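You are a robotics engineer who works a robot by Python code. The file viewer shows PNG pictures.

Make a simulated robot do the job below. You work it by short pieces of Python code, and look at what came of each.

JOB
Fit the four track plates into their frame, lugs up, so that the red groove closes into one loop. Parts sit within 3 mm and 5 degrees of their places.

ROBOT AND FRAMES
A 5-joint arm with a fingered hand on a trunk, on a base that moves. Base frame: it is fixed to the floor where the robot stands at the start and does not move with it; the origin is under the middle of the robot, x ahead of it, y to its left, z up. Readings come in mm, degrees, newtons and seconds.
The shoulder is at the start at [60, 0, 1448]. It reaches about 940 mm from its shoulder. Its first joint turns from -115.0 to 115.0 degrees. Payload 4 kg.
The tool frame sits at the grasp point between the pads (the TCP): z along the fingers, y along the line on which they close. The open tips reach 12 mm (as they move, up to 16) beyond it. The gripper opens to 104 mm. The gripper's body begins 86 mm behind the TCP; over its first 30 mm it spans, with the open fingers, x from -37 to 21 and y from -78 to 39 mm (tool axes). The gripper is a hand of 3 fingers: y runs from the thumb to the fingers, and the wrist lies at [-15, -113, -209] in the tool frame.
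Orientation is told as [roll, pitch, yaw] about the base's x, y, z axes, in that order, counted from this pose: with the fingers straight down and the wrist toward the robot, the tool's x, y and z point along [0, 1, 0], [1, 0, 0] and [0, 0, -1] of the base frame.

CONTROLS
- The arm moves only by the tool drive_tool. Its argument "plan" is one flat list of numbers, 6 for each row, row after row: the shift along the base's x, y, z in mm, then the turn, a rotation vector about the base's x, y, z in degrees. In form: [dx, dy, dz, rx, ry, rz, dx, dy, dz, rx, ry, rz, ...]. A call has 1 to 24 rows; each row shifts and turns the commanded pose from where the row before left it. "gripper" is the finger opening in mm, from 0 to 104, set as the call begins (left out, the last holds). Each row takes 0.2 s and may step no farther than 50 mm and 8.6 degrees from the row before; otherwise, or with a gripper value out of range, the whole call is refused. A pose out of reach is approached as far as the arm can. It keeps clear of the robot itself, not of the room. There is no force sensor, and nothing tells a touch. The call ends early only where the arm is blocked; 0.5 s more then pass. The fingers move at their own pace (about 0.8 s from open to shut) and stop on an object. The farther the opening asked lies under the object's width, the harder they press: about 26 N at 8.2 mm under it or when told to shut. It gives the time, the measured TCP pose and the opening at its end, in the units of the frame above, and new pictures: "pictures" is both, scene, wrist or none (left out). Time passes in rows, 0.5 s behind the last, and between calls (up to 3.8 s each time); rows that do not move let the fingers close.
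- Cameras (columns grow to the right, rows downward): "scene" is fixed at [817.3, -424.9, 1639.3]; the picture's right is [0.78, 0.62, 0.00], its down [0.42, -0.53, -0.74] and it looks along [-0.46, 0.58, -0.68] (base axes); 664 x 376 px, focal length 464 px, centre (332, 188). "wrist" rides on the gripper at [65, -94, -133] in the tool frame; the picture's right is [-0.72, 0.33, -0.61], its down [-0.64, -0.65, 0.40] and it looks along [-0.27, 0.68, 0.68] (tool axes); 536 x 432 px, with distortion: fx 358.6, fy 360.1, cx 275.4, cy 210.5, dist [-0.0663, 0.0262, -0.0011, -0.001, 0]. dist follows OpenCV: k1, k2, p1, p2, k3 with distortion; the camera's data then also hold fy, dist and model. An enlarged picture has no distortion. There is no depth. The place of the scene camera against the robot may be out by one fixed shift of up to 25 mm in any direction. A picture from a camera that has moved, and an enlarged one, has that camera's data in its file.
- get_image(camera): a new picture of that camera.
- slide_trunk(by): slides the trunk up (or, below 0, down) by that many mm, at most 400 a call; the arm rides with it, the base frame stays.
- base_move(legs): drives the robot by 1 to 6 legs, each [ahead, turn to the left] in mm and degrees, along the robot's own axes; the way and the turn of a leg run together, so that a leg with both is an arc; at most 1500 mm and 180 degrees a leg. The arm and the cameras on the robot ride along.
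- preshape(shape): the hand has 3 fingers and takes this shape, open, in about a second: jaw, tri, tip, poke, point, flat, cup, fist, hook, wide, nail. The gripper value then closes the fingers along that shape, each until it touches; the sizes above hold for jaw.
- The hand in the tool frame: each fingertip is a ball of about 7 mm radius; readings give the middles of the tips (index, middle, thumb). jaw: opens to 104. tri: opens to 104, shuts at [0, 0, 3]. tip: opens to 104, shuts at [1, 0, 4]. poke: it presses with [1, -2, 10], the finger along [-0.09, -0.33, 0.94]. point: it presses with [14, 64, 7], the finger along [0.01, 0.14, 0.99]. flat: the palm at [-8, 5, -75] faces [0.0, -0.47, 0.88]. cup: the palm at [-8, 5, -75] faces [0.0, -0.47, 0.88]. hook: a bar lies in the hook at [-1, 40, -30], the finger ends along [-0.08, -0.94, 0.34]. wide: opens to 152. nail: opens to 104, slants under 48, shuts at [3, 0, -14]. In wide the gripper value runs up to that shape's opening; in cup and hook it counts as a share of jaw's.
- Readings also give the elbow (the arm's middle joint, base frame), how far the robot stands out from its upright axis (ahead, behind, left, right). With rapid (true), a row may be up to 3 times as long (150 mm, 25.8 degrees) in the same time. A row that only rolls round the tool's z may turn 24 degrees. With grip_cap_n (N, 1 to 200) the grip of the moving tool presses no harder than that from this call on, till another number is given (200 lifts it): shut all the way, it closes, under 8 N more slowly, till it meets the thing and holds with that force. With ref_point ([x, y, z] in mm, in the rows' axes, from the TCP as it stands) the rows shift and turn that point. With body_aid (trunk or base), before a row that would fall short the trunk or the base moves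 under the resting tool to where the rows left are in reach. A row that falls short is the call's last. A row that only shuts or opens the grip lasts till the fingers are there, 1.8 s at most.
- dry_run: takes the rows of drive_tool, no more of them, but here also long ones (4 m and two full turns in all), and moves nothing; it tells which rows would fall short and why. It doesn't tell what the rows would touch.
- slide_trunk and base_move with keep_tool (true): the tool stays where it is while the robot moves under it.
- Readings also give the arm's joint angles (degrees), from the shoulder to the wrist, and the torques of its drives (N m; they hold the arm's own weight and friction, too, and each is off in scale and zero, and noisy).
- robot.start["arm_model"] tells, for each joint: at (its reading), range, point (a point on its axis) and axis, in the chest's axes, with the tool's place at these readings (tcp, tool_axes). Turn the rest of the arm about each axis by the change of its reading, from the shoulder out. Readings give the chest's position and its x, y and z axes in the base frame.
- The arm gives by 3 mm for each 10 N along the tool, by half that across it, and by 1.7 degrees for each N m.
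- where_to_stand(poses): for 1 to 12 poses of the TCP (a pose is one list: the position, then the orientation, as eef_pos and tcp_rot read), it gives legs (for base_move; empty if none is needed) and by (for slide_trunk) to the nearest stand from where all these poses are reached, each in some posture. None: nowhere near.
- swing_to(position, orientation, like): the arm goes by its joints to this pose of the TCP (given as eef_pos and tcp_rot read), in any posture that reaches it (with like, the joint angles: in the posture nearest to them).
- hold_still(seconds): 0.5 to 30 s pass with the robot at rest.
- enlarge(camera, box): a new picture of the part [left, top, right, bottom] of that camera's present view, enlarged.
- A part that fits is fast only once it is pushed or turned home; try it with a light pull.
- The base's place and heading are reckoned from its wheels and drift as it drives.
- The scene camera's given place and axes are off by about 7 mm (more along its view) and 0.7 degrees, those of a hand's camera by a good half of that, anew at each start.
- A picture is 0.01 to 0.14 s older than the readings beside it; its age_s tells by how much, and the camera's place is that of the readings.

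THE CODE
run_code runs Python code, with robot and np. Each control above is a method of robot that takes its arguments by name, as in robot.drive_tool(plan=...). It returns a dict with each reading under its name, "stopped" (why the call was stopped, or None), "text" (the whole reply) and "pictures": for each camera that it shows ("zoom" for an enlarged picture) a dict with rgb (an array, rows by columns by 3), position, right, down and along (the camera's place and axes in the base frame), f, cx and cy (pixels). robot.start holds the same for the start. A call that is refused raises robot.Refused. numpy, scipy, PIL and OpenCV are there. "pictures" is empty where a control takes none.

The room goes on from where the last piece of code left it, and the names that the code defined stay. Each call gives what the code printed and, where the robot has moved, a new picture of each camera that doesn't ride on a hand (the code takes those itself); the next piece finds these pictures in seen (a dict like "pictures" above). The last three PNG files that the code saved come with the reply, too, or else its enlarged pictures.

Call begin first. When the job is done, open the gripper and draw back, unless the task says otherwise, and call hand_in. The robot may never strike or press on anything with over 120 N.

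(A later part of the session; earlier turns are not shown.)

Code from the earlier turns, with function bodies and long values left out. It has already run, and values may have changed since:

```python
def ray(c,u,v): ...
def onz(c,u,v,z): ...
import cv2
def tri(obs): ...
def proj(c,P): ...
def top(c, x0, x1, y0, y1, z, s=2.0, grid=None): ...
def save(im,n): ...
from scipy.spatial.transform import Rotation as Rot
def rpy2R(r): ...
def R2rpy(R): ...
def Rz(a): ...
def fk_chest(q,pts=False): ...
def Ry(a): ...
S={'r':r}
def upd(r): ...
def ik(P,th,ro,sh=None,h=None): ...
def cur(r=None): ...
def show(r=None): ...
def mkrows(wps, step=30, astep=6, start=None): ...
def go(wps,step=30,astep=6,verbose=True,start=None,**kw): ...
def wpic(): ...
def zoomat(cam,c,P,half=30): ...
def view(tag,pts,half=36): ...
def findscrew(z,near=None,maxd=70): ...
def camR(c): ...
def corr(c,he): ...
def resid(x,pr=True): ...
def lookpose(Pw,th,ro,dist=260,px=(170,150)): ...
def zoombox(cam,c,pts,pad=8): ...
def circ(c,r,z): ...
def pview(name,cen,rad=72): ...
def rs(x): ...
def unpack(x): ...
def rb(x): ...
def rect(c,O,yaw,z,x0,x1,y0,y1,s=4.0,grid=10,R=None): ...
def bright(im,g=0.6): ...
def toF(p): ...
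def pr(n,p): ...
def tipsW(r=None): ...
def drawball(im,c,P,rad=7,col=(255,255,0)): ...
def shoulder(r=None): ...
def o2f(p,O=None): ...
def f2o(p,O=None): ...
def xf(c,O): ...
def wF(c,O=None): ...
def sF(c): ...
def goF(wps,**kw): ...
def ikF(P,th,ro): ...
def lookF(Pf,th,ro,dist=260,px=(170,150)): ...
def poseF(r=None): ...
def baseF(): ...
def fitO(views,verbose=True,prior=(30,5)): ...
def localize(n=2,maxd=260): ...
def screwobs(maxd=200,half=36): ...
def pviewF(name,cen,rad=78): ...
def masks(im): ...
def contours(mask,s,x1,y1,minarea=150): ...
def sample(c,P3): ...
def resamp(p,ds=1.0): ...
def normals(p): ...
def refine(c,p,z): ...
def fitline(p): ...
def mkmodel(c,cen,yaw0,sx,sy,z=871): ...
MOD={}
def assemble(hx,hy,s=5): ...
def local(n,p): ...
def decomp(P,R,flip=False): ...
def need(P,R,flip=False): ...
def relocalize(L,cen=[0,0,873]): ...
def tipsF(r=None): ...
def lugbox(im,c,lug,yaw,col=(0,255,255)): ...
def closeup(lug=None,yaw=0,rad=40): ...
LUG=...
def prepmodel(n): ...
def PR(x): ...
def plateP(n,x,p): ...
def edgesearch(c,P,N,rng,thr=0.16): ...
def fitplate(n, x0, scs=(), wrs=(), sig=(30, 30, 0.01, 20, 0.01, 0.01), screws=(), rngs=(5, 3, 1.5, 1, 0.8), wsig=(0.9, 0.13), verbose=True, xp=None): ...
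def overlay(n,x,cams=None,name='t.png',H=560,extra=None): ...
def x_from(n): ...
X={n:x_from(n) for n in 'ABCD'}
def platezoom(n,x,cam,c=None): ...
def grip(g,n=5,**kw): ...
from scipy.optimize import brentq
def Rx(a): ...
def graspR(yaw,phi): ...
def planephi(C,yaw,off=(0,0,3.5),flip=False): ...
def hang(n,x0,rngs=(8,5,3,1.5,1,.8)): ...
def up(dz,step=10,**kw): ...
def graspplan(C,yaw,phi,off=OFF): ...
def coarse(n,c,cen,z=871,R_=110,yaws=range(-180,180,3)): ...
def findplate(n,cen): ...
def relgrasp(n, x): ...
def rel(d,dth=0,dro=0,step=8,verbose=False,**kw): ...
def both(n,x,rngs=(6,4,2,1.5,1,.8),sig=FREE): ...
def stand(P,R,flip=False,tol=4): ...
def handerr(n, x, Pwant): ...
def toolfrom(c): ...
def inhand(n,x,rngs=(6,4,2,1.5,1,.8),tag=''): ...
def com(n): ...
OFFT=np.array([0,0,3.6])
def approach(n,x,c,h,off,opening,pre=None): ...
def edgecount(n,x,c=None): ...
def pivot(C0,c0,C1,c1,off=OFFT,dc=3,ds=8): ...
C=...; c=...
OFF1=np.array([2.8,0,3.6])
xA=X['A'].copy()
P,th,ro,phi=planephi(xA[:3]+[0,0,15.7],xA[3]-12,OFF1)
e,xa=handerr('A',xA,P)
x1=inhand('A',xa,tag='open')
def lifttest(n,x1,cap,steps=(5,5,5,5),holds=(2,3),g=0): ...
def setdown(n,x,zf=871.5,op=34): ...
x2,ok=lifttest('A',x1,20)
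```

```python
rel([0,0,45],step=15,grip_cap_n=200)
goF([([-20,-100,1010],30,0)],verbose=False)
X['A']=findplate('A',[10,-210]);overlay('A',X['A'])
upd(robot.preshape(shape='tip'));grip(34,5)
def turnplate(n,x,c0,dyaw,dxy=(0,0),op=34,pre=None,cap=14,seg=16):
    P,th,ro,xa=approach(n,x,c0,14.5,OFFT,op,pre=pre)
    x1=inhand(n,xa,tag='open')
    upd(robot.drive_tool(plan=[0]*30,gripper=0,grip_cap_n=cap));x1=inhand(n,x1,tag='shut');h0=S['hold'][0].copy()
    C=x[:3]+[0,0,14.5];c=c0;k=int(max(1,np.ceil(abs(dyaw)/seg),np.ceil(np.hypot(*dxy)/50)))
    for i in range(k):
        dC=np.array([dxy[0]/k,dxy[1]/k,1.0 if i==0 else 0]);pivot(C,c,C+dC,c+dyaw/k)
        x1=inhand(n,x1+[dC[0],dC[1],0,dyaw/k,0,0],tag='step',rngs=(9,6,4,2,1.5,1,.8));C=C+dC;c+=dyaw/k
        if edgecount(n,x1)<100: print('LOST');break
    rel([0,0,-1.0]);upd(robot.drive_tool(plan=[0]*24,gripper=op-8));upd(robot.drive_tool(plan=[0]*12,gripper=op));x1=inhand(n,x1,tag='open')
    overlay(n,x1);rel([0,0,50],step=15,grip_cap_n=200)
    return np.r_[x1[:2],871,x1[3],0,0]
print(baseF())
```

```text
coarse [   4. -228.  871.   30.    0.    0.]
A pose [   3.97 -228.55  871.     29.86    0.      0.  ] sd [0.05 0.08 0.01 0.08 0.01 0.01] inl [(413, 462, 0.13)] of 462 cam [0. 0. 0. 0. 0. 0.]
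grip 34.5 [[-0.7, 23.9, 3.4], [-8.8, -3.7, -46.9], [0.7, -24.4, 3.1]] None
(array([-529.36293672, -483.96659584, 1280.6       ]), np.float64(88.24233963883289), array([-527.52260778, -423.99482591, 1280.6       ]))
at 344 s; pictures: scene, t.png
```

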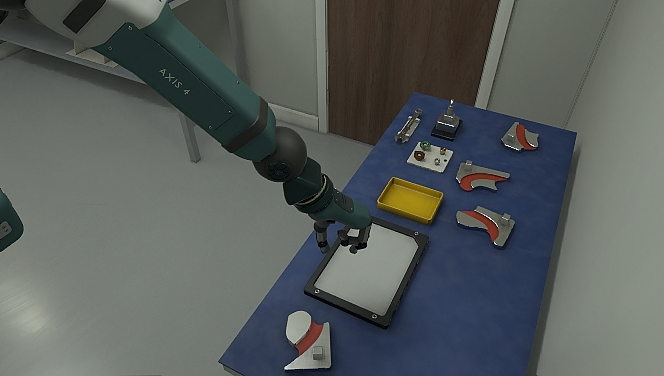

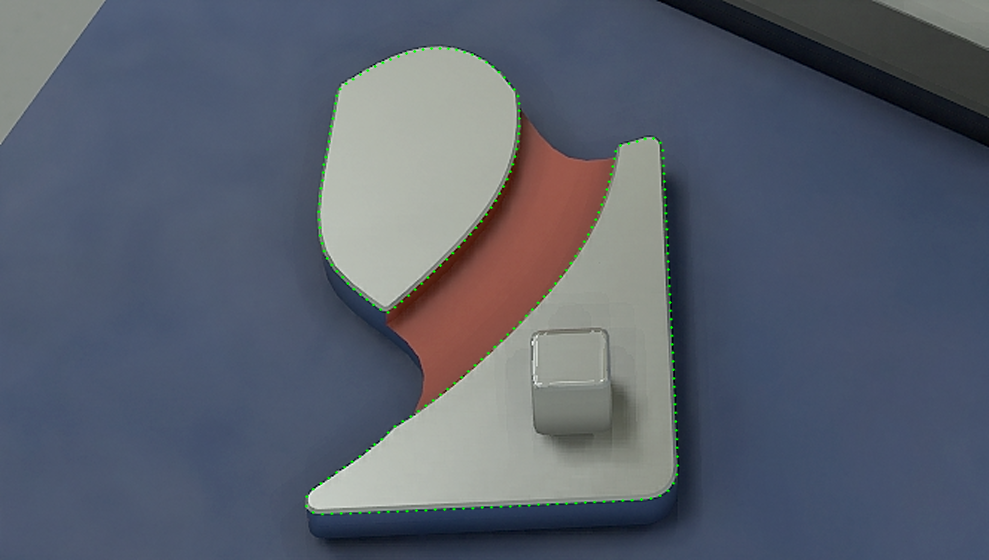

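```python
upd(robot.preshape(shape='tri'));grip(25,6)
OFF2=np.array([4.35,0.7,3.5])
xA=X['A'].copy();P,th,ro,phi=planephi(xA[:3]+[0,0,12.6],xA[3]-20,OFF2);print(phi)
goF([(P+[0,0,100],th,ro),(P+[0,0,50],th,ro),(P+[0,0,27],th,ro)],verbose=False)
e,xa=handerr('A',xA,P+[0,0,27]);assert np.linalg.norm(e)<8
rel(-e+[0,0,-9]);e,xa=handerr('A',xA,P+[0,0,18]);rel(-e+[0,0,-18]);e,xa=handerr('A',xA,P)
x1=inhand('A',xa,tag='open')
def lifttest(n,x1,cap,steps=(4,4,4,4,5),holds=(2,3),g=0):
    upd(robot.drive_tool(plan=[0]*24,gripper=g,grip_cap_n=cap));x=inhand(n,x1,tag='shut');h0=S['hold'][0].copy();y0=x[3];ok=True
    for dz in steps:
        rel([0,0,dz],step=4);x=inhand(n,x+[0,0,dz,0,0,0],tag='up',rngs=(8,6,4,2,1.5,1,.8))
        if np.linalg.norm(S['hold'][0]-h0)>5 or edgecount(n,x)<100 or abs(x[3]-y0)>10: ok=False;break
    if ok:
        for s_ in holds:
            upd(robot.hold_still(seconds=s_));x=inhand(n,x,tag='hold',rngs=(8,6,4,2,1.5,1,.8))
            if abs(x[3]-y0)>10: ok=False;break
    print('lowest top point',plateP(n,x,MOD[n]['p'])[:,2].min().round(1),'ok',ok,S['r']['fingertips'])
    overlay(n,x);closeup(rad=25);return x,ok
x2,ok=lifttest('A',x1,200,g=5)
x4=setdown('A',x2,zf=872)
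```

```text
grip 23.6 [[8.4, 18.5, 3.3], [-9.0, 19.5, 4.0], [0.3, -19.7, 2.2]] None
5.892124176406083
A pose [   4.45 -227.69  871.23   29.74   -0.03   -0.08] sd [0.1  0.1  0.17 0.09 0.13 0.12] inl [(397, 436, 0.07)] of 462 cam [-0.  0.  0. -0. -0.  0.]
hand error [-0.49 -1.06 -0.68] plate yaw diff -0.12
A pose [   4.5  -227.27  871.19   29.79   -0.02   -0.12] sd [0.1  0.1  0.17 0.09 0.13 0.12] inl [(408, 436, 0.08)] of 462 cam [ 0.  0.  0. -0. -0.  0.]
hand error [-0.69 -0.16  0.23] plate yaw diff -0.07
A pose [   4.54 -227.32  870.79   29.71   -0.02   -0.05] sd [0.11 0.11 0.16 0.1  0.12 0.12] inl [(379, 424, 0.09)] of 462 cam [ 0.  0. -0. -0. -0.  0.]
hand error [-0.07  0.14 -0.48] plate yaw diff -0.15
open t 351.8 lug-tcp(fwd,left,up) [  1.    4.6 -15.2] relyaw 19.58 tilt(close,perp) [-0.7 -0.3] z 870.7 w 23.6 tips [18.5, 19.5, -19.7] n 407
shut t 353.7 lug-tcp(fwd,left,up) [  4.6   4.1 -15. ] relyaw 24.3 tilt(close,perp) [-0.2 -0.3] z 871.0 w 8.5 tips [14.2, 4.5, -10.3] n 419
up t 354.4 lug-tcp(fwd,left,up) [  3.9   3.7 -15.6] relyaw 23.74 tilt(close,perp) [-2.2 -1.8] z 875.4 w 8.5 tips [14.2, 7.5, -10.4] n 412
up t 355.1 lug-tcp(fwd,left,up) [  3.1   4.2 -16. ] relyaw 22.57 tilt(close,perp) [-3.7 -3.9] z 877.8 w 8.5 tips [12.5, 10.1, -12.8] n 402
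up t 355.8 lug-tcp(fwd,left,up) [  5.1   3.4 -15. ] relyaw 21.69 tilt(close,perp) [-8.1 -3.6] z 884.2 w 8.9 tips [13.7, 4.4, -9.8] n 399
up t 356.5 lug-tcp(fwd,left,up) [  4.6   3.  -15.5] relyaw 22.19 tilt(close,perp) [-10.1  -3.7] z 886.5 w 6.3 tips [14.6, 5.4, -11.5] n 399
up t 357.4 lug-tcp(fwd,left,up) [  4.7   2.9 -15.1] relyaw 22.65 tilt(close,perp) [-11.5  -6.8] z 891.8 w 7.4 tips [12.4, 6.0, -11.5] n 401
hold t 359.4 lug-tcp(fwd,left,up) [  4.4   2.4 -15.7] relyaw 22.3 tilt(close,perp) [-11.3  -6.7] z 891.4 w 6.8 tips [12.4, 7.5, -11.5] n 400
hold t 362.4 lug-tcp(fwd,left,up) [  4.3   2.7 -15.5] relyaw 21.8 tilt(close,perp) [-11.4  -6.9] z 891.7 w 7.5 tips [12.6, 7.3, -10.7] n 399
lowest top point 869.9 ok True [[9.7, 12.6, 3.8], [-9.1, 7.3, 2.0], [0.0, -10.7, 3.3]]
down t 363.9 lug-tcp(fwd,left,up) [  2.9   4.6 -16.7] relyaw 21.53 tilt(close,perp) [-0.5 -0.3] z 870.1 w 7.6 tips [12.9, 7.3, -11.4] n 403
grip 26.6 [[8.8, 20.0, 3.8], [-9.3, 20.6, 4.5], [-0.3, -21.0, 2.4]] None
grip 34.2 [[7.9, 23.9, 3.9], [-8.9, 23.1, 3.5], [0.1, -25.4, 3.2]] None
open t 366.5 lug-tcp(fwd,left,up) [  3.1   4.9 -17.4] relyaw 21.61 tilt(close,perp) [-0.3 -0.1] z 869.9 w 34.2 tips [23.9, 23.1, -25.4] n 402
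at 367 s; pictures: scene, t.png, z.png
```

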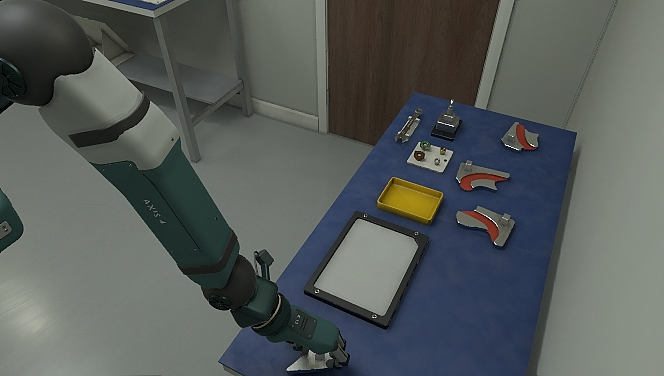

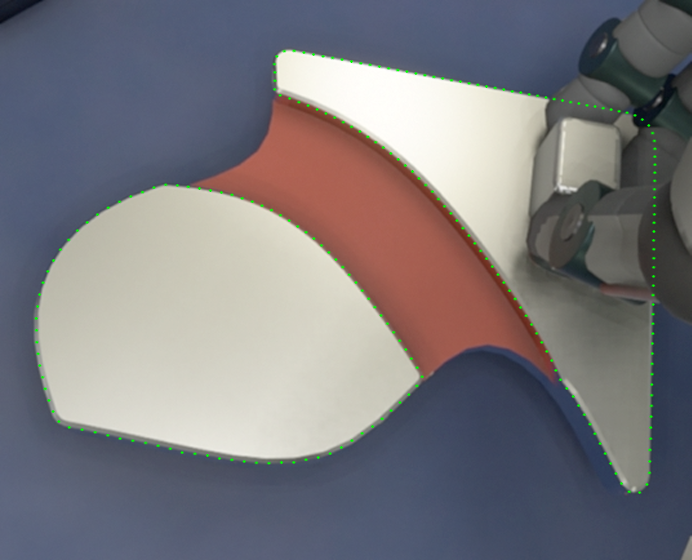

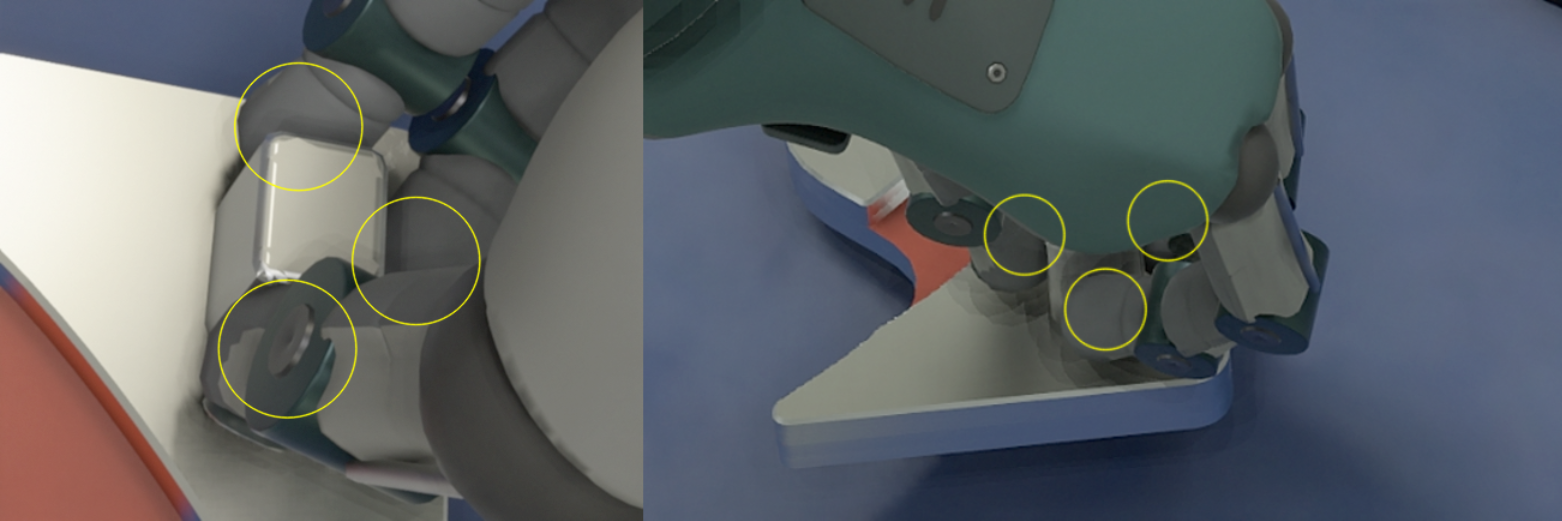

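```python
def solve_hold(pos,yaw=None,tilt=(0,0),flip=False):
    p,Rr=S['hold']
    def pose(yw):
        Rt=PR([0,0,0,yw,*tilt])@Rr.T;return np.array(pos)-Rt@p,Rt
    if yaw is not None: return pose(yaw)
    def f(yw):
        th,ro,az,W=decomp(*pose(yw),flip);sh=baseF()[2]
        return (np.degrees(np.arctan2(W[1]-sh[1],W[0]-sh[0]))-az+180)%360-180
    y=S.get('yawguess',0.)
    for i in range(8): y+=f(y)
    return pose(y)+(y,)
def moveplate(x,pos,tilt=(0,0),step=8,astep=3,flip=False):
    # relative move that takes the held plate from pose x to pos, level; yaw follows from the stand
    p,Rr=S['hold'];Rt=PR(x)@Rr.T;Pt=x[:3]-Rt@p;th0,ro0,az0,W=decomp(Pt,Rt,flip)
    S['yawguess']=x[3];P1,R1,yw=solve_hold(pos,None,tilt,flip);th1,ro1,az1,W=decomp(P1,R1,flip)
    rel(P1-Pt,th1-th0,ro1-ro0,step=step,astep=astep)
    return np.r_[pos,yw,tilt]
RN=(8,6,4,2,1.5,1,.8)
xA=np.r_[x4[:2],871,x4[3],0,0]
grip(25,3)
P,th,ro,phi=planephi(xA[:3]+[0,0,12.6],xA[3]-21,OFF2);print(phi,th,ro,cur())
e,xa=handerr('A',xA,P);rel(-e);x1=inhand('A',xa,tag='open')
x2,ok=lifttest('A',x1,200,g=5,steps=(8,8,8,8,8),holds=(2,))
if ok:
    for k in range(2):
        xp=moveplate(x2,np.r_[x2[:2],895]);x2=inhand('A',xp,tag='level',rngs=RN);print(x2.round(1),cur()[1:])
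    for k in range(3):
        upd(robot.hold_still(seconds=1));x2=inhand('A',x2,tag='hold',rngs=RN)
    overlay('A',x2)
x4=setdown('A',x2,zf=872)
```

```text
grip 24.2 [[9.0, 19.5, 4.0], [-8.7, 19.4, 4.0], [0.1, -20.4, 2.7]] None
5.394557391096297 37.33080623709497 8.918641502895325 (array([ 546.7, -177.4,  888.5]), 37.29999999999999, 9.6)
A pose [   8.1  -227.55  869.95   31.58   -0.07   -0.06] sd [0.11 0.1  0.17 0.09 0.12 0.12] inl [(377, 420, 0.07)] of 462 cam [ 0. -0. -0. -0. -0.  0.]
hand error [-2.31 -0.6   1.67] plate yaw diff 0.05
open t 368.2 lug-tcp(fwd,left,up) [  0.8   5.3 -15. ] relyaw 21.62 tilt(close,perp) [-0.1 -0.2] z 869.9 w 25.0 tips [19.5, 19.4, -20.8] n 407
shut t 370.1 lug-tcp(fwd,left,up) [  0.7   4.3 -15.8] relyaw 27.33 tilt(close,perp) [-0.3 -0.5] z 872.0 w 6.7 tips [11.0, 7.4, -13.4] n 409
up t 371.0 lug-tcp(fwd,left,up) [  0.8   4.2 -16. ] relyaw 23.65 tilt(close,perp) [-4.1 -3.3] z 877.8 w 8.0 tips [10.6, 5.5, -14.4] n 405
up t 371.9 lug-tcp(fwd,left,up) [  1.7   3.4 -15.7] relyaw 24.07 tilt(close,perp) [-8.8 -5.3] z 885.5 w 5.5 tips [11.1, 4.2, -13.9] n 398
up t 372.8 lug-tcp(fwd,left,up) [  1.6   3.5 -16.1] relyaw 21.89 tilt(close,perp) [-12.1  -7.8] z 893.9 w 4.2 tips [10.7, 4.2, -13.9] n 400
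up t 373.7 lug-tcp(fwd,left,up) [  2.6   2.7 -16.3] relyaw 23.02 tilt(close,perp) [-15.6 -11.2] z 901.2 w 5.3 tips [10.7, 4.2, -13.9] n 398
up t 374.6 lug-tcp(fwd,left,up) [  4.3   1.9 -19.5] relyaw 22.95 tilt(close,perp) [-16.4 -14.2] z 906.9 w 5.3 tips [10.7, 5.9, -15.7] n 395
lowest top point 871.1 ok False [[10.2, 10.7, 5.6], [-9.4, 5.9, 3.5], [-0.1, -15.7, 3.5]]
down t 376.8 lug-tcp(fwd,left,up) [ -0.6   5.6 -20.1] relyaw 22.37 tilt(close,perp) [-0.1 -0.3] z 870.5 w 6.0 tips [10.7, 6.1, -14.8] n 378
grip 27.3 [[8.9, 20.5, 4.0], [-7.5, 19.3, 3.4], [0.2, -20.7, 1.8]] None
grip 34.9 [[9.1, 24.3, 3.6], [-7.7, 24.3, 4.3], [-0.6, -25.3, 2.5]] None
open t 379.6 lug-tcp(fwd,left,up) [ -0.3   5.5 -20.6] relyaw 22.25 tilt(close,perp) [-0.2 -0.3] z 870.2 w 34.9 tips [24.3, 24.3, -25.3] n 409
at 380 s; pictures: scene, t.png, z.png
```

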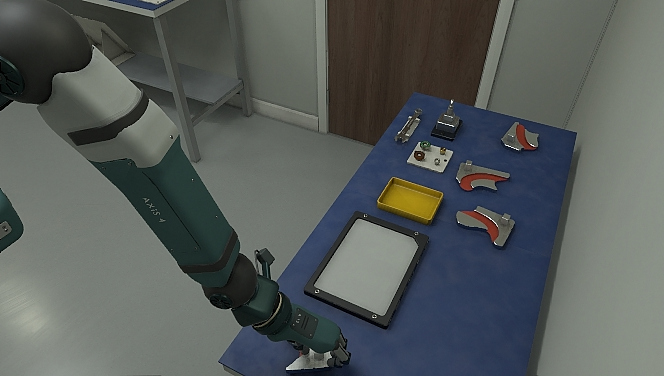

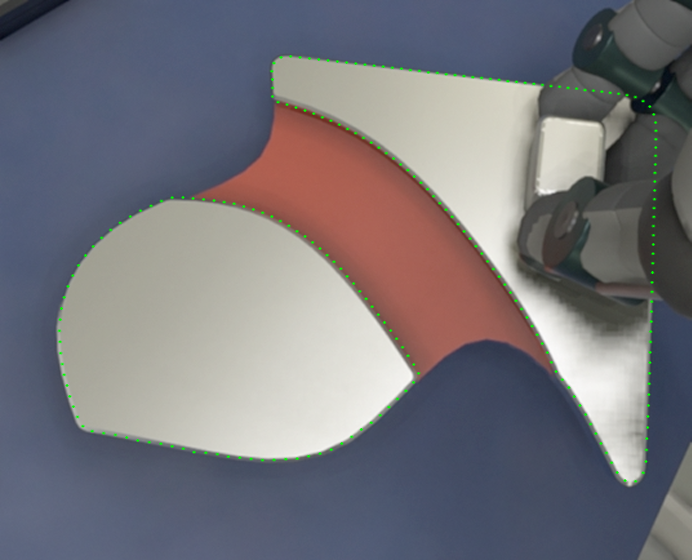

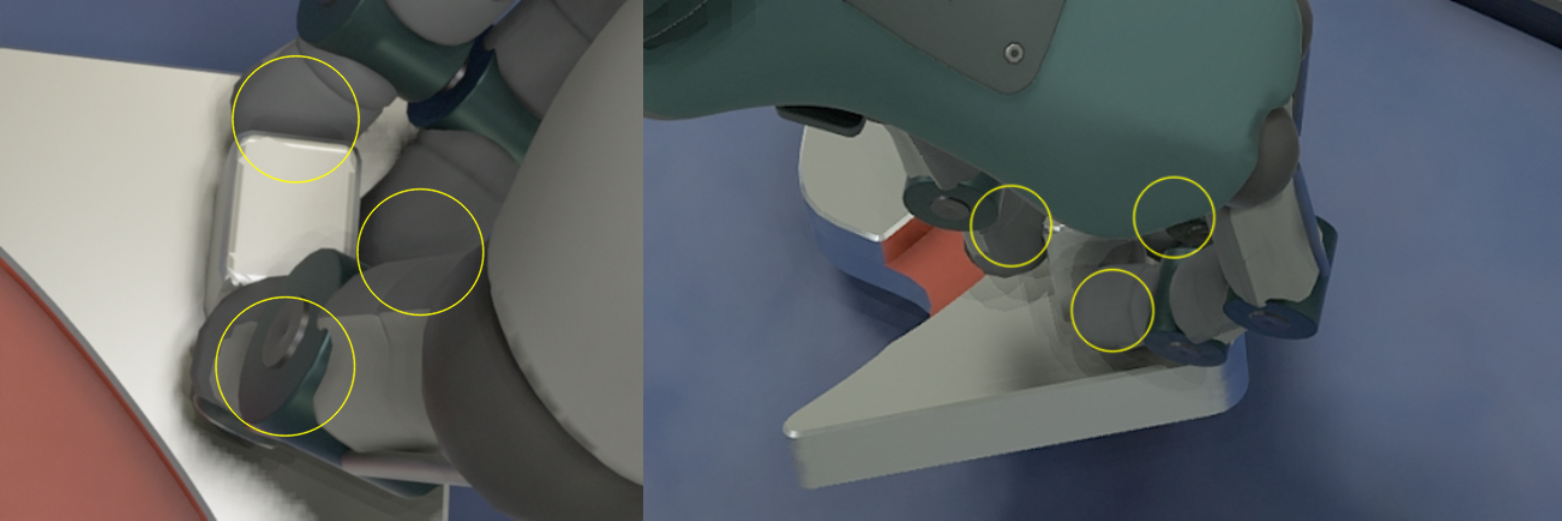

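```python
X['A']=np.r_[x4[:2],871,x4[3],0,0]
rel([0,0,50],step=15,grip_cap_n=200)
upd(robot.preshape(shape='tip'));grip(34,5)
TH=11.0
def pose_droop(n,Cp,yaw,gam,h=13.5):
    # plate pose when it hangs on the pinch at Cp, turned by gam about its own x axis
    R=Rz(yaw)@Rx(gam);t=Rot.from_matrix(R@Rz(-yaw)).as_rotvec(degrees=True)
    return np.r_[np.array(Cp)-R@[0,0,h],yaw,t[0],t[1]]
def bottompts(n,x): return plateP(n,x,MOD[n]['p']-[0,0,TH])
def lowpt(n,x): b=bottompts(n,x);return b[b[:,2].argmin()]
def droop_for(n,Cp,yaw,zfloor,h=13.5,gmax=58):
    s=-np.sign(com(n)[0][1])
    f=lambda g: lowpt(n,pose_droop(n,Cp,yaw,s*g,h))[2]-zfloor
    if f(0)<=0: return 0.
    return s*(gmax if f(gmax)>0 else brentq(f,0,gmax))
def pinchpt(x):
    # where the pinch axis sits on the lug (plate axes), from the last inhand()
    p,Rr=S['hold'];return (Rr.T@(OFFT-p)).round(1)
xA=X['A'].copy();P,th,ro,xa=approach('A',xA,xA[3],13.5,OFFT,34)
x1=inhand('A',xa,tag='open')
upd(robot.drive_tool(plan=[0]*30,gripper=0,grip_cap_n=18));x1=inhand('A',x1,tag='shut');print(pinchpt(x1));pp0=pinchpt(x1)
C0=xA[:3]+[0,0,13.5];yaw=xA[3];L0=None;Cprev=C0.copy();hist=[]
b0=bottompts('A',xA);Lrel=(Rz(-yaw)@(b0-C0).T).T;k=Lrel[:,1].argmax();rad=np.hypot(Lrel[k,1],Lrel[k,2]);print('low end',Lrel[k],rad)
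for dz in (8,16,26,36,46,54,62):
    lat=Lrel[k,1]-np.sqrt(max(rad**2-(dz-Lrel[k,2])**2,28**2))
    Cn=C0+Rz(yaw)@[0,lat,dz];pivot(Cprev,yaw,Cn,yaw,ds=5);Cprev=Cn;hist.append(Cn)
    g=droop_for('A',Cn,yaw,860);xp=pose_droop('A',Cn,yaw,g);x2=inhand('A',xp,tag='dz%d g%.0f'%(dz,g),rngs=(10,8,6,4,2,1.5,1,.8));pp=pinchpt(x2);print('    pinch',pp,'low',lowpt('A',x2).round(1))
    if np.linalg.norm(pp-pp0)>3.5 or edgecount('A',x2)<100: print('abort');break
overlay('A',x2);closeup(rad=60);
```

```text
grip 32.8 [[0.5, 23.6, 4.2], [-9.1, -3.6, -47.8], [-0.5, -24.7, 3.7]] None
grasp [   5.4 -226.   888.1] 38.0 -15.5 phi -9.5
A pose [   5.38 -225.54  871.51   32.24    0.03   -0.11] sd [0.12 0.11 0.16 0.1  0.11 0.12] inl [(403, 433, 0.09)] of 462 cam [-0.  0.  0. -0. -0. -0.]
hand error [-0.05 -1.51 -1.05] plate yaw diff 0.08
A pose [   5.84 -225.99  871.1    32.11    0.03   -0.08] sd [0.12 0.12 0.15 0.12 0.11 0.12] inl [(376, 403, 0.1)] of 462 cam [-0.  0.  0. -0. -0. -0.]
hand error [0.08 0.63 0.3 ] plate yaw diff -0.06
A pose [   4.36 -226.61  871.32   32.      0.04   -0.07] sd [0.13 0.12 0.15 0.11 0.11 0.12] inl [(374, 403, 0.09)] of 462 cam [-0.  0.  0. -0. -0. -0.]
hand error [-0.91  0.02  0.21] plate yaw diff -0.16
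open t 387.7 lug-tcp(fwd,left,up) [  0.8  -1.1 -17.3] relyaw -0.03 tilt(close,perp) [-0.1 -0.2] z 871.3 w 32.9 tips [23.6, -3.6, -24.7] n 403
shut t 390.2 lug-tcp(fwd,left,up) [  0.5  -1.5 -16.6] relyaw 4.03 tilt(close,perp) [-0.2 -0.5] z 872.5 w 11.0 tips [10.6, -3.7, -14.0] n 414
[-0.3  0.9 13. ]
low end [-30.21636437  90.75786017 -24.5       ] 94.00659116408539
dz8 g-5 t 391.0 lug-tcp(fwd,left,up) [  1.1   0.1 -17.2] relyaw -9.48 tilt(close,perp) [-4.2 -1.9] z 878.6 w 11.3 tips [10.6, -1.3, -13.9] n 418
    pinch [-0.4 -1.8 13.6] low [ -73.1 -164.5  860. ]
dz16 g-10 t 391.9 lug-tcp(fwd,left,up) [  1.3   0.1 -17.3] relyaw -2.82 tilt(close,perp) [-9.3 -1.4] z 885.1 w 11.2 tips [11.6, -2.3, -13.3] n 420
    pinch [-0.9 -2.9 13.5] low [ -69.  -160.6  858.6]
abort
at 392 s; pictures: scene, t.png, z.png
```

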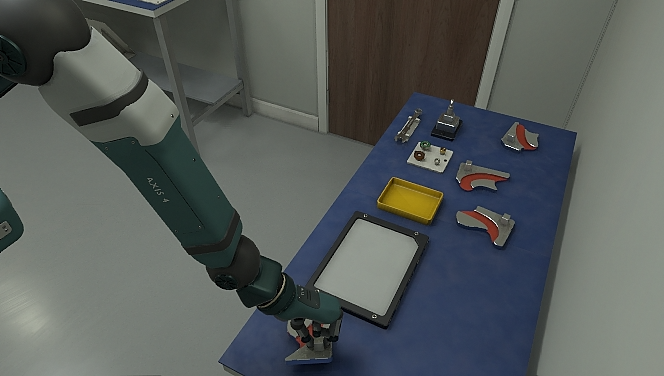

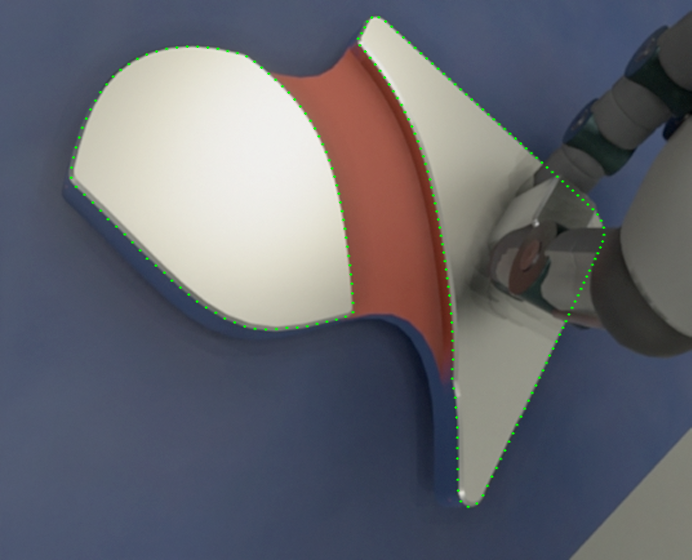

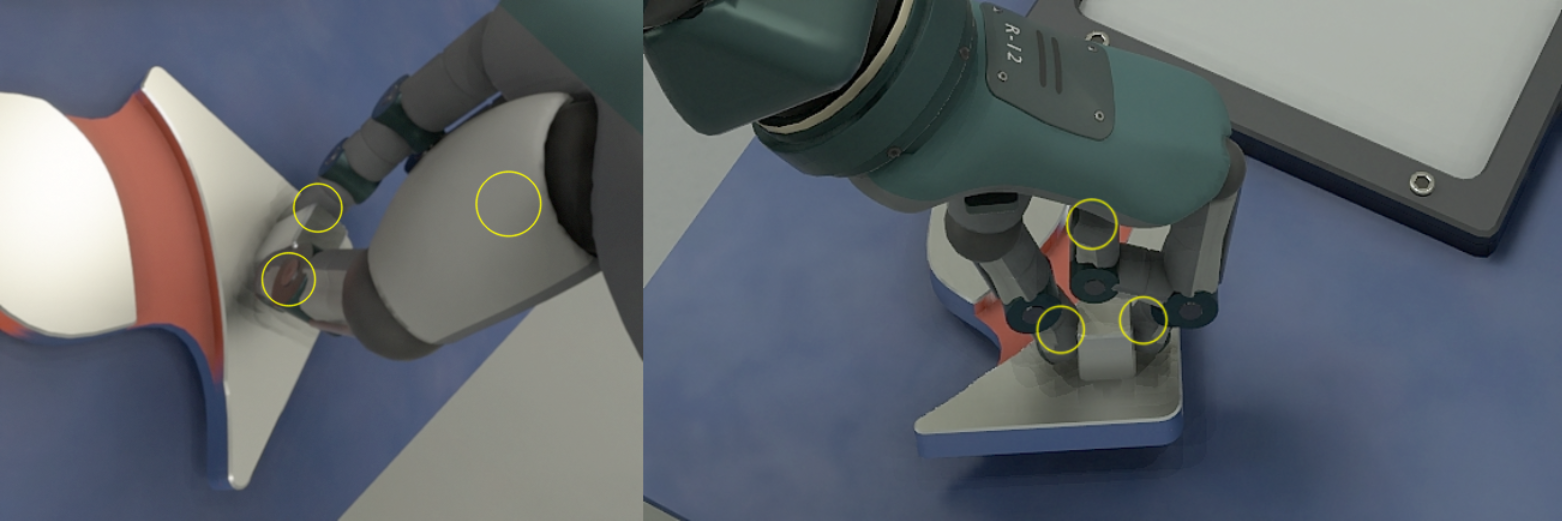

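```python
x2=inhand('A',x2,tag='now',rngs=RN);print(pinchpt(x2))
pivot(Cprev,yaw,C0,yaw,ds=5);x3=inhand('A',np.r_[xA[:3],x2[3],0,0],tag='down',rngs=(10,8,6,4,2,1.5,1,.8))
grip(26,4);grip(34,3);x4=inhand('A',x3,tag='open',rngs=RN)
assert edgecount('A',x4)>200
xA=np.r_[x4[:2],871,x4[3],0,0]
rel([0,0,27]);P,th,ro,phi=planephi(xA[:3]+[0,0,13.5],xA[3],OFFT);goF([(P+[0,0,27],th,ro)],verbose=False)
e,xa=handerr('A',xA,P+[0,0,27]);rel(-e+[0,0,-27]);e,xa=handerr('A',xA,P)
if np.linalg.norm(e)>0.7: rel(-e);e,xa=handerr('A',xA,P)
x1=inhand('A',xa,tag='open')
upd(robot.drive_tool(plan=[0]*30,gripper=0,grip_cap_n=11));x1=inhand('A',x1,tag='shut');print(pinchpt(x1));pp0=pinchpt(x1)
C0=xA[:3]+[0,0,13.5];yaw=xA[3];Cprev=C0.copy();hist=[C0]
for dz in (8,16,26,36,46,54,62):
    lat=Lrel[k,1]-np.sqrt(max(rad**2-(dz-Lrel[k,2])**2,28**2))
    Cn=C0+Rz(yaw)@[0,lat,dz];pivot(Cprev,yaw,Cn,yaw,ds=5);Cprev=Cn;hist.append(Cn)
    g=droop_for('A',Cn,yaw,860);xp=pose_droop('A',Cn,yaw,g);x2=inhand('A',xp,tag='dz%d g%.0f'%(dz,g),rngs=(10,8,6,4,2,1.5,1,.8));pp=pinchpt(x2);print('    pinch',pp,'low',lowpt('A',x2).round(1))
    if np.linalg.norm(pp-pp0)>3.5 or edgecount('A',x2)<100: print('abort');break
overlay('A',x2);closeup(rad=60)
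for Cn in hist[-2::-1]: pivot(Cprev,yaw,Cn,yaw,ds=6);Cprev=Cn
x3=inhand('A',xA,tag='down',rngs=(10,8,6,4,2,1.5,1,.8));print(pinchpt(x3));grip(26,4);grip(34,3);x4=inhand('A',x3,tag='open',rngs=RN)
```

```text
now t 391.9 lug-tcp(fwd,left,up) [  1.4   0.  -17.3] relyaw -2.84 tilt(close,perp) [-9.4 -1.4] z 885.1 w 11.2 tips [11.6, -2.3, -13.3] n 421
[-0.9 -2.9 13.5]
down t 393.2 lug-tcp(fwd,left,up) [  0.9   1.9 -17.4] relyaw -2.92 tilt(close,perp) [-0.  -0.2] z 870.3 w 11.2 tips [11.6, -2.3, -13.3] n 413
grip 26.4 [[0.3, 19.3, 4.8], [-8.2, -4.3, -48.4], [0.7, -21.0, 2.9]] None
grip 33.2 [[0.1, 24.3, 3.6], [-8.0, -4.0, -46.9], [0.2, -24.6, 2.8]] None
open t 395.7 lug-tcp(fwd,left,up) [  0.8   0.6 -17.3] relyaw -3.39 tilt(close,perp) [ 0.1 -0.1] z 870.3 w 33.2 tips [24.3, -4.0, -24.6] n 405
A pose [   5.31 -224.33  870.01   28.82    0.02   -0.11] sd [0.12 0.11 0.16 0.1  0.12 0.12] inl [(405, 439, 0.08)] of 462 cam [ 0. -0. -0. -0. -0. -0.]
hand error [-3.13 -0.78 -0.45] plate yaw diff -0.0
A pose [   5.37 -224.5   871.29   28.77    0.05   -0.06] sd [0.13 0.12 0.15 0.11 0.11 0.12] inl [(383, 403, 0.1)] of 462 cam [-0. -0. -0. -0. -0. -0.]
hand error [-0.89  0.02 -0.25] plate yaw diff -0.05
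A pose [   4.44 -225.01  871.27   28.78    0.02   -0.03] sd [0.12 0.11 0.15 0.11 0.11 0.12] inl [(381, 404, 0.09)] of 462 cam [-0. -0. -0. -0. -0. -0.]
hand error [ 0.57 -0.49 -0.44] plate yaw diff -0.04
open t 399.2 lug-tcp(fwd,left,up) [ -0.2   0.3 -16.6] relyaw -0.05 tilt(close,perp) [ 0.  -0.1] z 871.3 w 33.2 tips [24.3, -4.0, -24.6] n 403
shut t 401.4 lug-tcp(fwd,left,up) [ -0.3   0.4 -16.5] relyaw -0.03 tilt(close,perp) [-0.1 -0.2] z 871.3 w 10.2 tips [11.1, -3.9, -14.9] n 414
[ 0.4 -0.8 12.9]
dz8 g-5 t 402.3 lug-tcp(fwd,left,up) [ -0.1  -0.6 -16.7] relyaw 0.15 tilt(close,perp) [-4.9 -0.4] z 879.6 w 10.2 tips [11.1, -2.5, -14.9] n 417
    pinch [ 0.1 -0.9 13.1] low [ -67.9 -160.5  860.7]
dz16 g-10 t 403.0 lug-tcp(fwd,left,up) [  0.1  -1.7 -16.5] relyaw 0.71 tilt(close,perp) [-11.   -1.1] z 888.0 w 10.2 tips [11.1, -2.5, -14.9] n 421
    pinch [ 0.1 -1.2 12.9] low [ -67.2 -160.6  859.4]
dz26 g-17 t 404.0 lug-tcp(fwd,left,up) [  0.2  -3.1 -16.2] relyaw 0.73 tilt(close,perp) [-17.6  -1.5] z 898.2 w 10.1 tips [11.1, -2.5, -14.9] n 425
    pinch [ 0.1 -1.3 12.8] low [ -67.4 -160.3  859.6]
dz36 g-25 t 405.0 lug-tcp(fwd,left,up) [  0.3  -4.5 -15.8] relyaw 0.79 tilt(close,perp) [-24.6  -2. ] z 908.5 w 10.1 tips [11.1, -2.5, -14.9] n 426
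    pinch [ 0.2 -1.3 12.8] low [ -66.5 -160.   859.8]
dz46 g-33 t 406.0 lug-tcp(fwd,left,up) [  0.4  -5.2 -15.9] relyaw 0.75 tilt(close,perp) [-27.3  -2.3] z 918.0 w 10.1 tips [11.1, -2.5, -14.9] n 425
    pinch [ 0.1 -1.3 13.2] low [ -69.6 -152.7  865.6]
dz54 g-42 t 406.9 lug-tcp(fwd,left,up) [  0.5  -5.7 -16.2] relyaw -0.26 tilt(close,perp) [-29.9  -2.6] z 925.8 w 9.9 tips [11.1, -2.5, -15.6] n 416
    pinch [ 0.1 -1.6 13.6] low [ -73.9 -145.9  869.6]
dz62 g-52 t 407.9 lug-tcp(fwd,left,up) [  0.5  -5.7 -16.2] relyaw -0.28 tilt(close,perp) [-30.1  -2.8] z 933.7 w 9.8 tips [11.1, -2.5, -15.6] n 358
    pinch [ 0.1 -1.6 13.7] low [ -79.  -132.2  877.2]
down t 415.1 lug-tcp(fwd,left,up) [ -0.1   0.3 -17.4] relyaw -1.33 tilt(close,perp) [-0.3 -0.2] z 871.5 w 9.9 tips [11.1, -2.5, -15.5] n 414
[ 0.2 -0.8 13.8]
grip 27.2 [[0.7, 20.5, 4.4], [-7.7, -4.2, -47.7], [-0.2, -20.8, 3.5]] None
grip 34.0 [[0.2, 24.1, 4.2], [-8.9, -3.0, -46.8], [0.5, -25.0, 3.3]] None
open t 417.7 lug-tcp(fwd,left,up) [ -0.1   0.7 -17.6] relyaw -1.47 tilt(close,perp) [-0.1 -0.4] z 870.9 w 34.0 tips [24.1, -3.0, -25.0] n 404
at 418 s; pictures: scene, t.png, z.png
```

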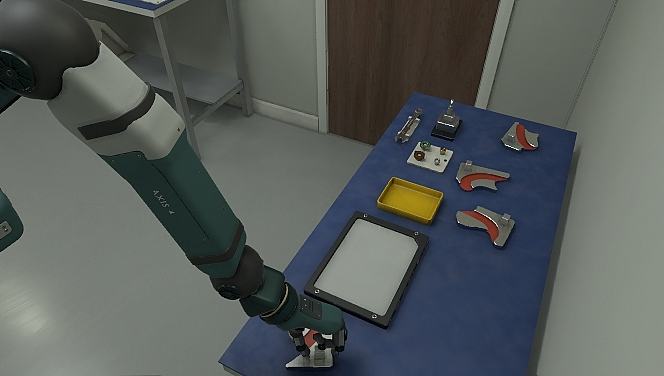

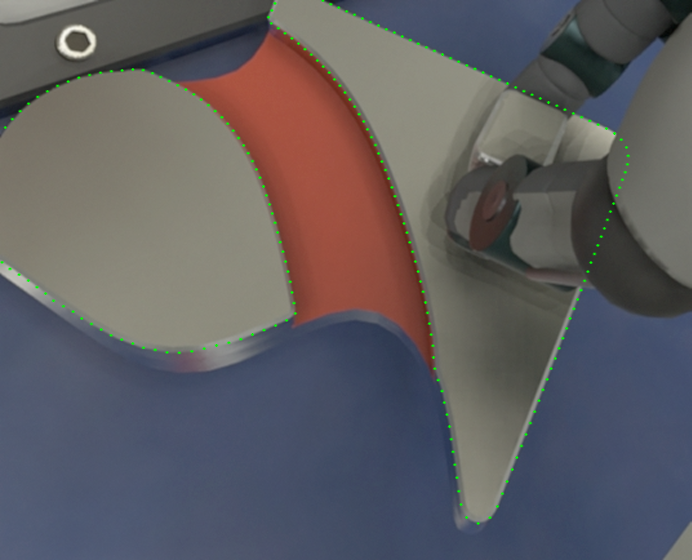

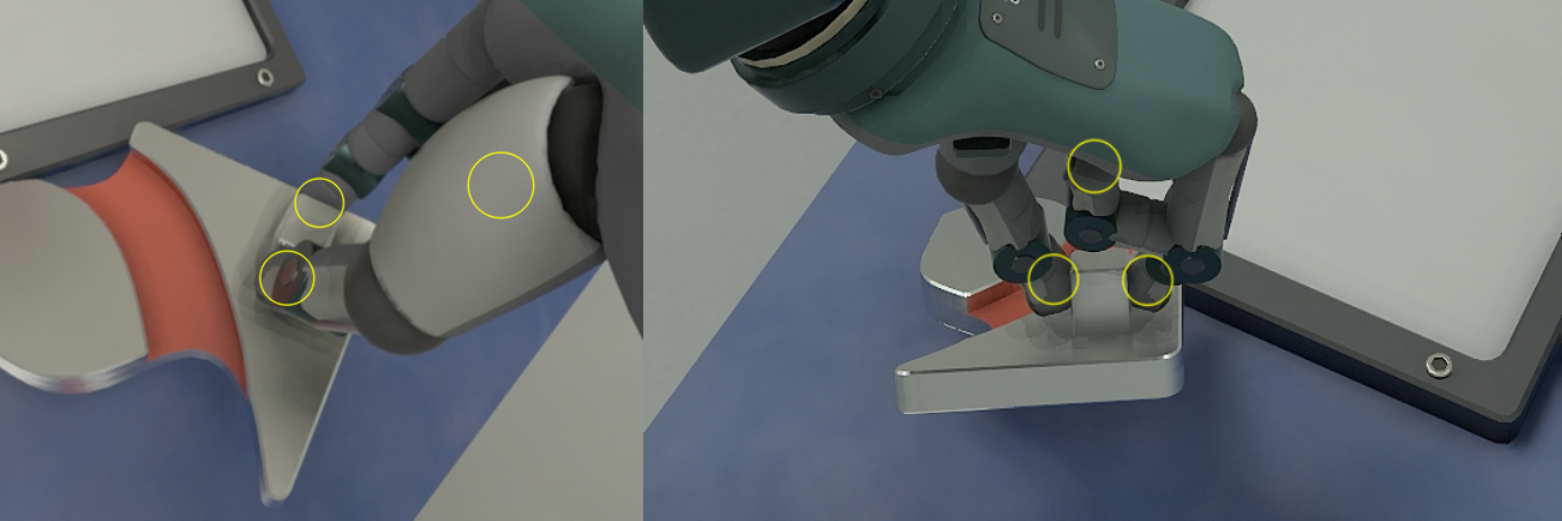

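```python
xA=np.r_[x4[:2],871,x4[3],0,0];X['A']=xA
rel([0,0,50],step=15)
upd(robot.preshape(shape='jaw'));grip(28,6)
def approach2(n,x,c,h,off):
    P,th,ro,phi=planephi(x[:3]+[0,0,h],c,off);print('phi',round(phi,1))
    goF([(P+[0,0,50],th,ro),(P+[0,0,27],th,ro)],verbose=False)
    e,xa=handerr(n,x,P+[0,0,27]);assert np.linalg.norm(e)<8 and edgecount(n,xa)>120
    rel(-e+[0,0,-11]);e,xa=handerr(n,x,P+[0,0,16]);rel(-e+[0,0,-16]);e,xa=handerr(n,x,P)
    if 0.6<np.linalg.norm(e)<5: rel(-e);e,xa=handerr(n,x,P)
    return inhand(n,xa,tag='open')
x1=approach2('A',xA,xA[3],14,np.array([-2.2,1.5,3.7]))
x2,ok=lifttest('A',x1,12,g=0,steps=(4,4,6,6),holds=(2,3))
x4=setdown('A',x2,zf=872)
```

```text
grip 28.6 [[5.8, 20.9, 4.4], [-10.6, 20.4, 5.1], [-0.2, -20.8, 2.3]] None
phi -5.7
A pose [   3.57 -224.79  871.2    27.54    0.03   -0.11] sd [0.12 0.11 0.16 0.1  0.12 0.12] inl [(427, 435, 0.09)] of 462 cam [ 0. -0.  0. -0. -0. -0.]
hand error [ 0.24 -0.28 -1.13] plate yaw diff 0.09
A pose [   5.53 -224.23  871.69   27.46    0.01   -0.11] sd [0.12 0.11 0.16 0.1  0.12 0.12] inl [(413, 423, 0.09)] of 462 cam [-0.  0.  0. -0. -0. -0.]
hand error [ 0.02 -0.33  0.03] plate yaw diff 0.01
A pose [   4.32 -224.21  870.81   27.47    0.05   -0.03] sd [0.12 0.12 0.15 0.11 0.12 0.12] inl [(389, 401, 0.09)] of 462 cam [ 0. -0.  0. -0. -0. -0.]
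hand error [-0.34  0.6   0.41] plate yaw diff 0.01
A pose [   5.27 -224.37  872.65   27.52    0.01   -0.05] sd [0.12 0.11 0.15 0.11 0.11 0.12] inl [(396, 402, 0.09)] of 462 cam [-0.  0.  0. -0. -0. -0.]
hand error [ 0.11 -0.08  0.38] plate yaw diff 0.06
open t 425.5 lug-tcp(fwd,left,up) [  1.5  -2.4 -17.8] relyaw 0.33 tilt(close,perp) [-0.1 -0.2] z 872.7 w 28.6 tips [20.9, 20.4, -20.8] n 401
shut t 427.3 lug-tcp(fwd,left,up) [  0.4  -2.4 -17.6] relyaw -0.3 tilt(close,perp) [-0.1 -0.2] z 872.7 w 10.7 tips [11.2, 10.2, -15.5] n 410
up t 427.9 lug-tcp(fwd,left,up) [  0.5  -2.7 -18. ] relyaw -0.54 tilt(close,perp) [-1.5 -1. ] z 873.8 w 10.8 tips [11.2, 10.2, -15.5] n 412
up t 428.6 lug-tcp(fwd,left,up) [  0.7  -3.1 -18. ] relyaw -0.8 tilt(close,perp) [-3.6 -1.9] z 878.3 w 10.7 tips [11.2, 10.2, -15.5] n 409
up t 429.5 lug-tcp(fwd,left,up) [  1.1  -3.9 -18. ] relyaw -4.21 tilt(close,perp) [-9.1  4. ] z 883.3 w 9.7 tips [6.2, 10.2, -12.7] n 406
up t 430.2 lug-tcp(fwd,left,up) [  1.6  -4.  -18.3] relyaw -4.98 tilt(close,perp) [-10.3   3.2] z 889.7 w 8.2 tips [8.0, 12.4, -12.6] n 407
hold t 432.2 lug-tcp(fwd,left,up) [  1.3  -4.8 -17.9] relyaw -6.69 tilt(close,perp) [-12.3   3.9] z 890.3 w 8.5 tips [8.0, 10.4, -12.6] n 406
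hold t 435.2 lug-tcp(fwd,left,up) [  1.4  -5.4 -18. ] relyaw -2.71 tilt(close,perp) [-12.8   2.2] z 890.1 w 8.4 tips [7.9, 10.4, -13.2] n 404
lowest top point 870.8 ok True [[6.1, 7.9, 4.0], [-12.3, 10.4, 3.7], [-1.2, -13.2, 2.2]]
down t 436.8 lug-tcp(fwd,left,up) [  1.7  -2.3 -18.4] relyaw -0.32 tilt(close,perp) [-0.7  0.2] z 872.6 w 8.5 tips [7.6, 12.2, -13.2] n 409
grip 27.4 [[6.1, 20.1, 4.0], [-10.9, 19.7, 4.2], [0.6, -21.8, 2.5]] None
grip 34.8 [[6.2, 22.7, 4.5], [-10.5, 24.0, 3.9], [0.1, -26.1, 2.2]] None
open t 439.4 lug-tcp(fwd,left,up) [  2.   -2.7 -19.3] relyaw -0.68 tilt(close,perp) [ 0.  -0.1] z 871.8 w 34.8 tips [22.7, 24.0, -26.1] n 397
at 439 s; pictures: scene, t.png, z.png
```

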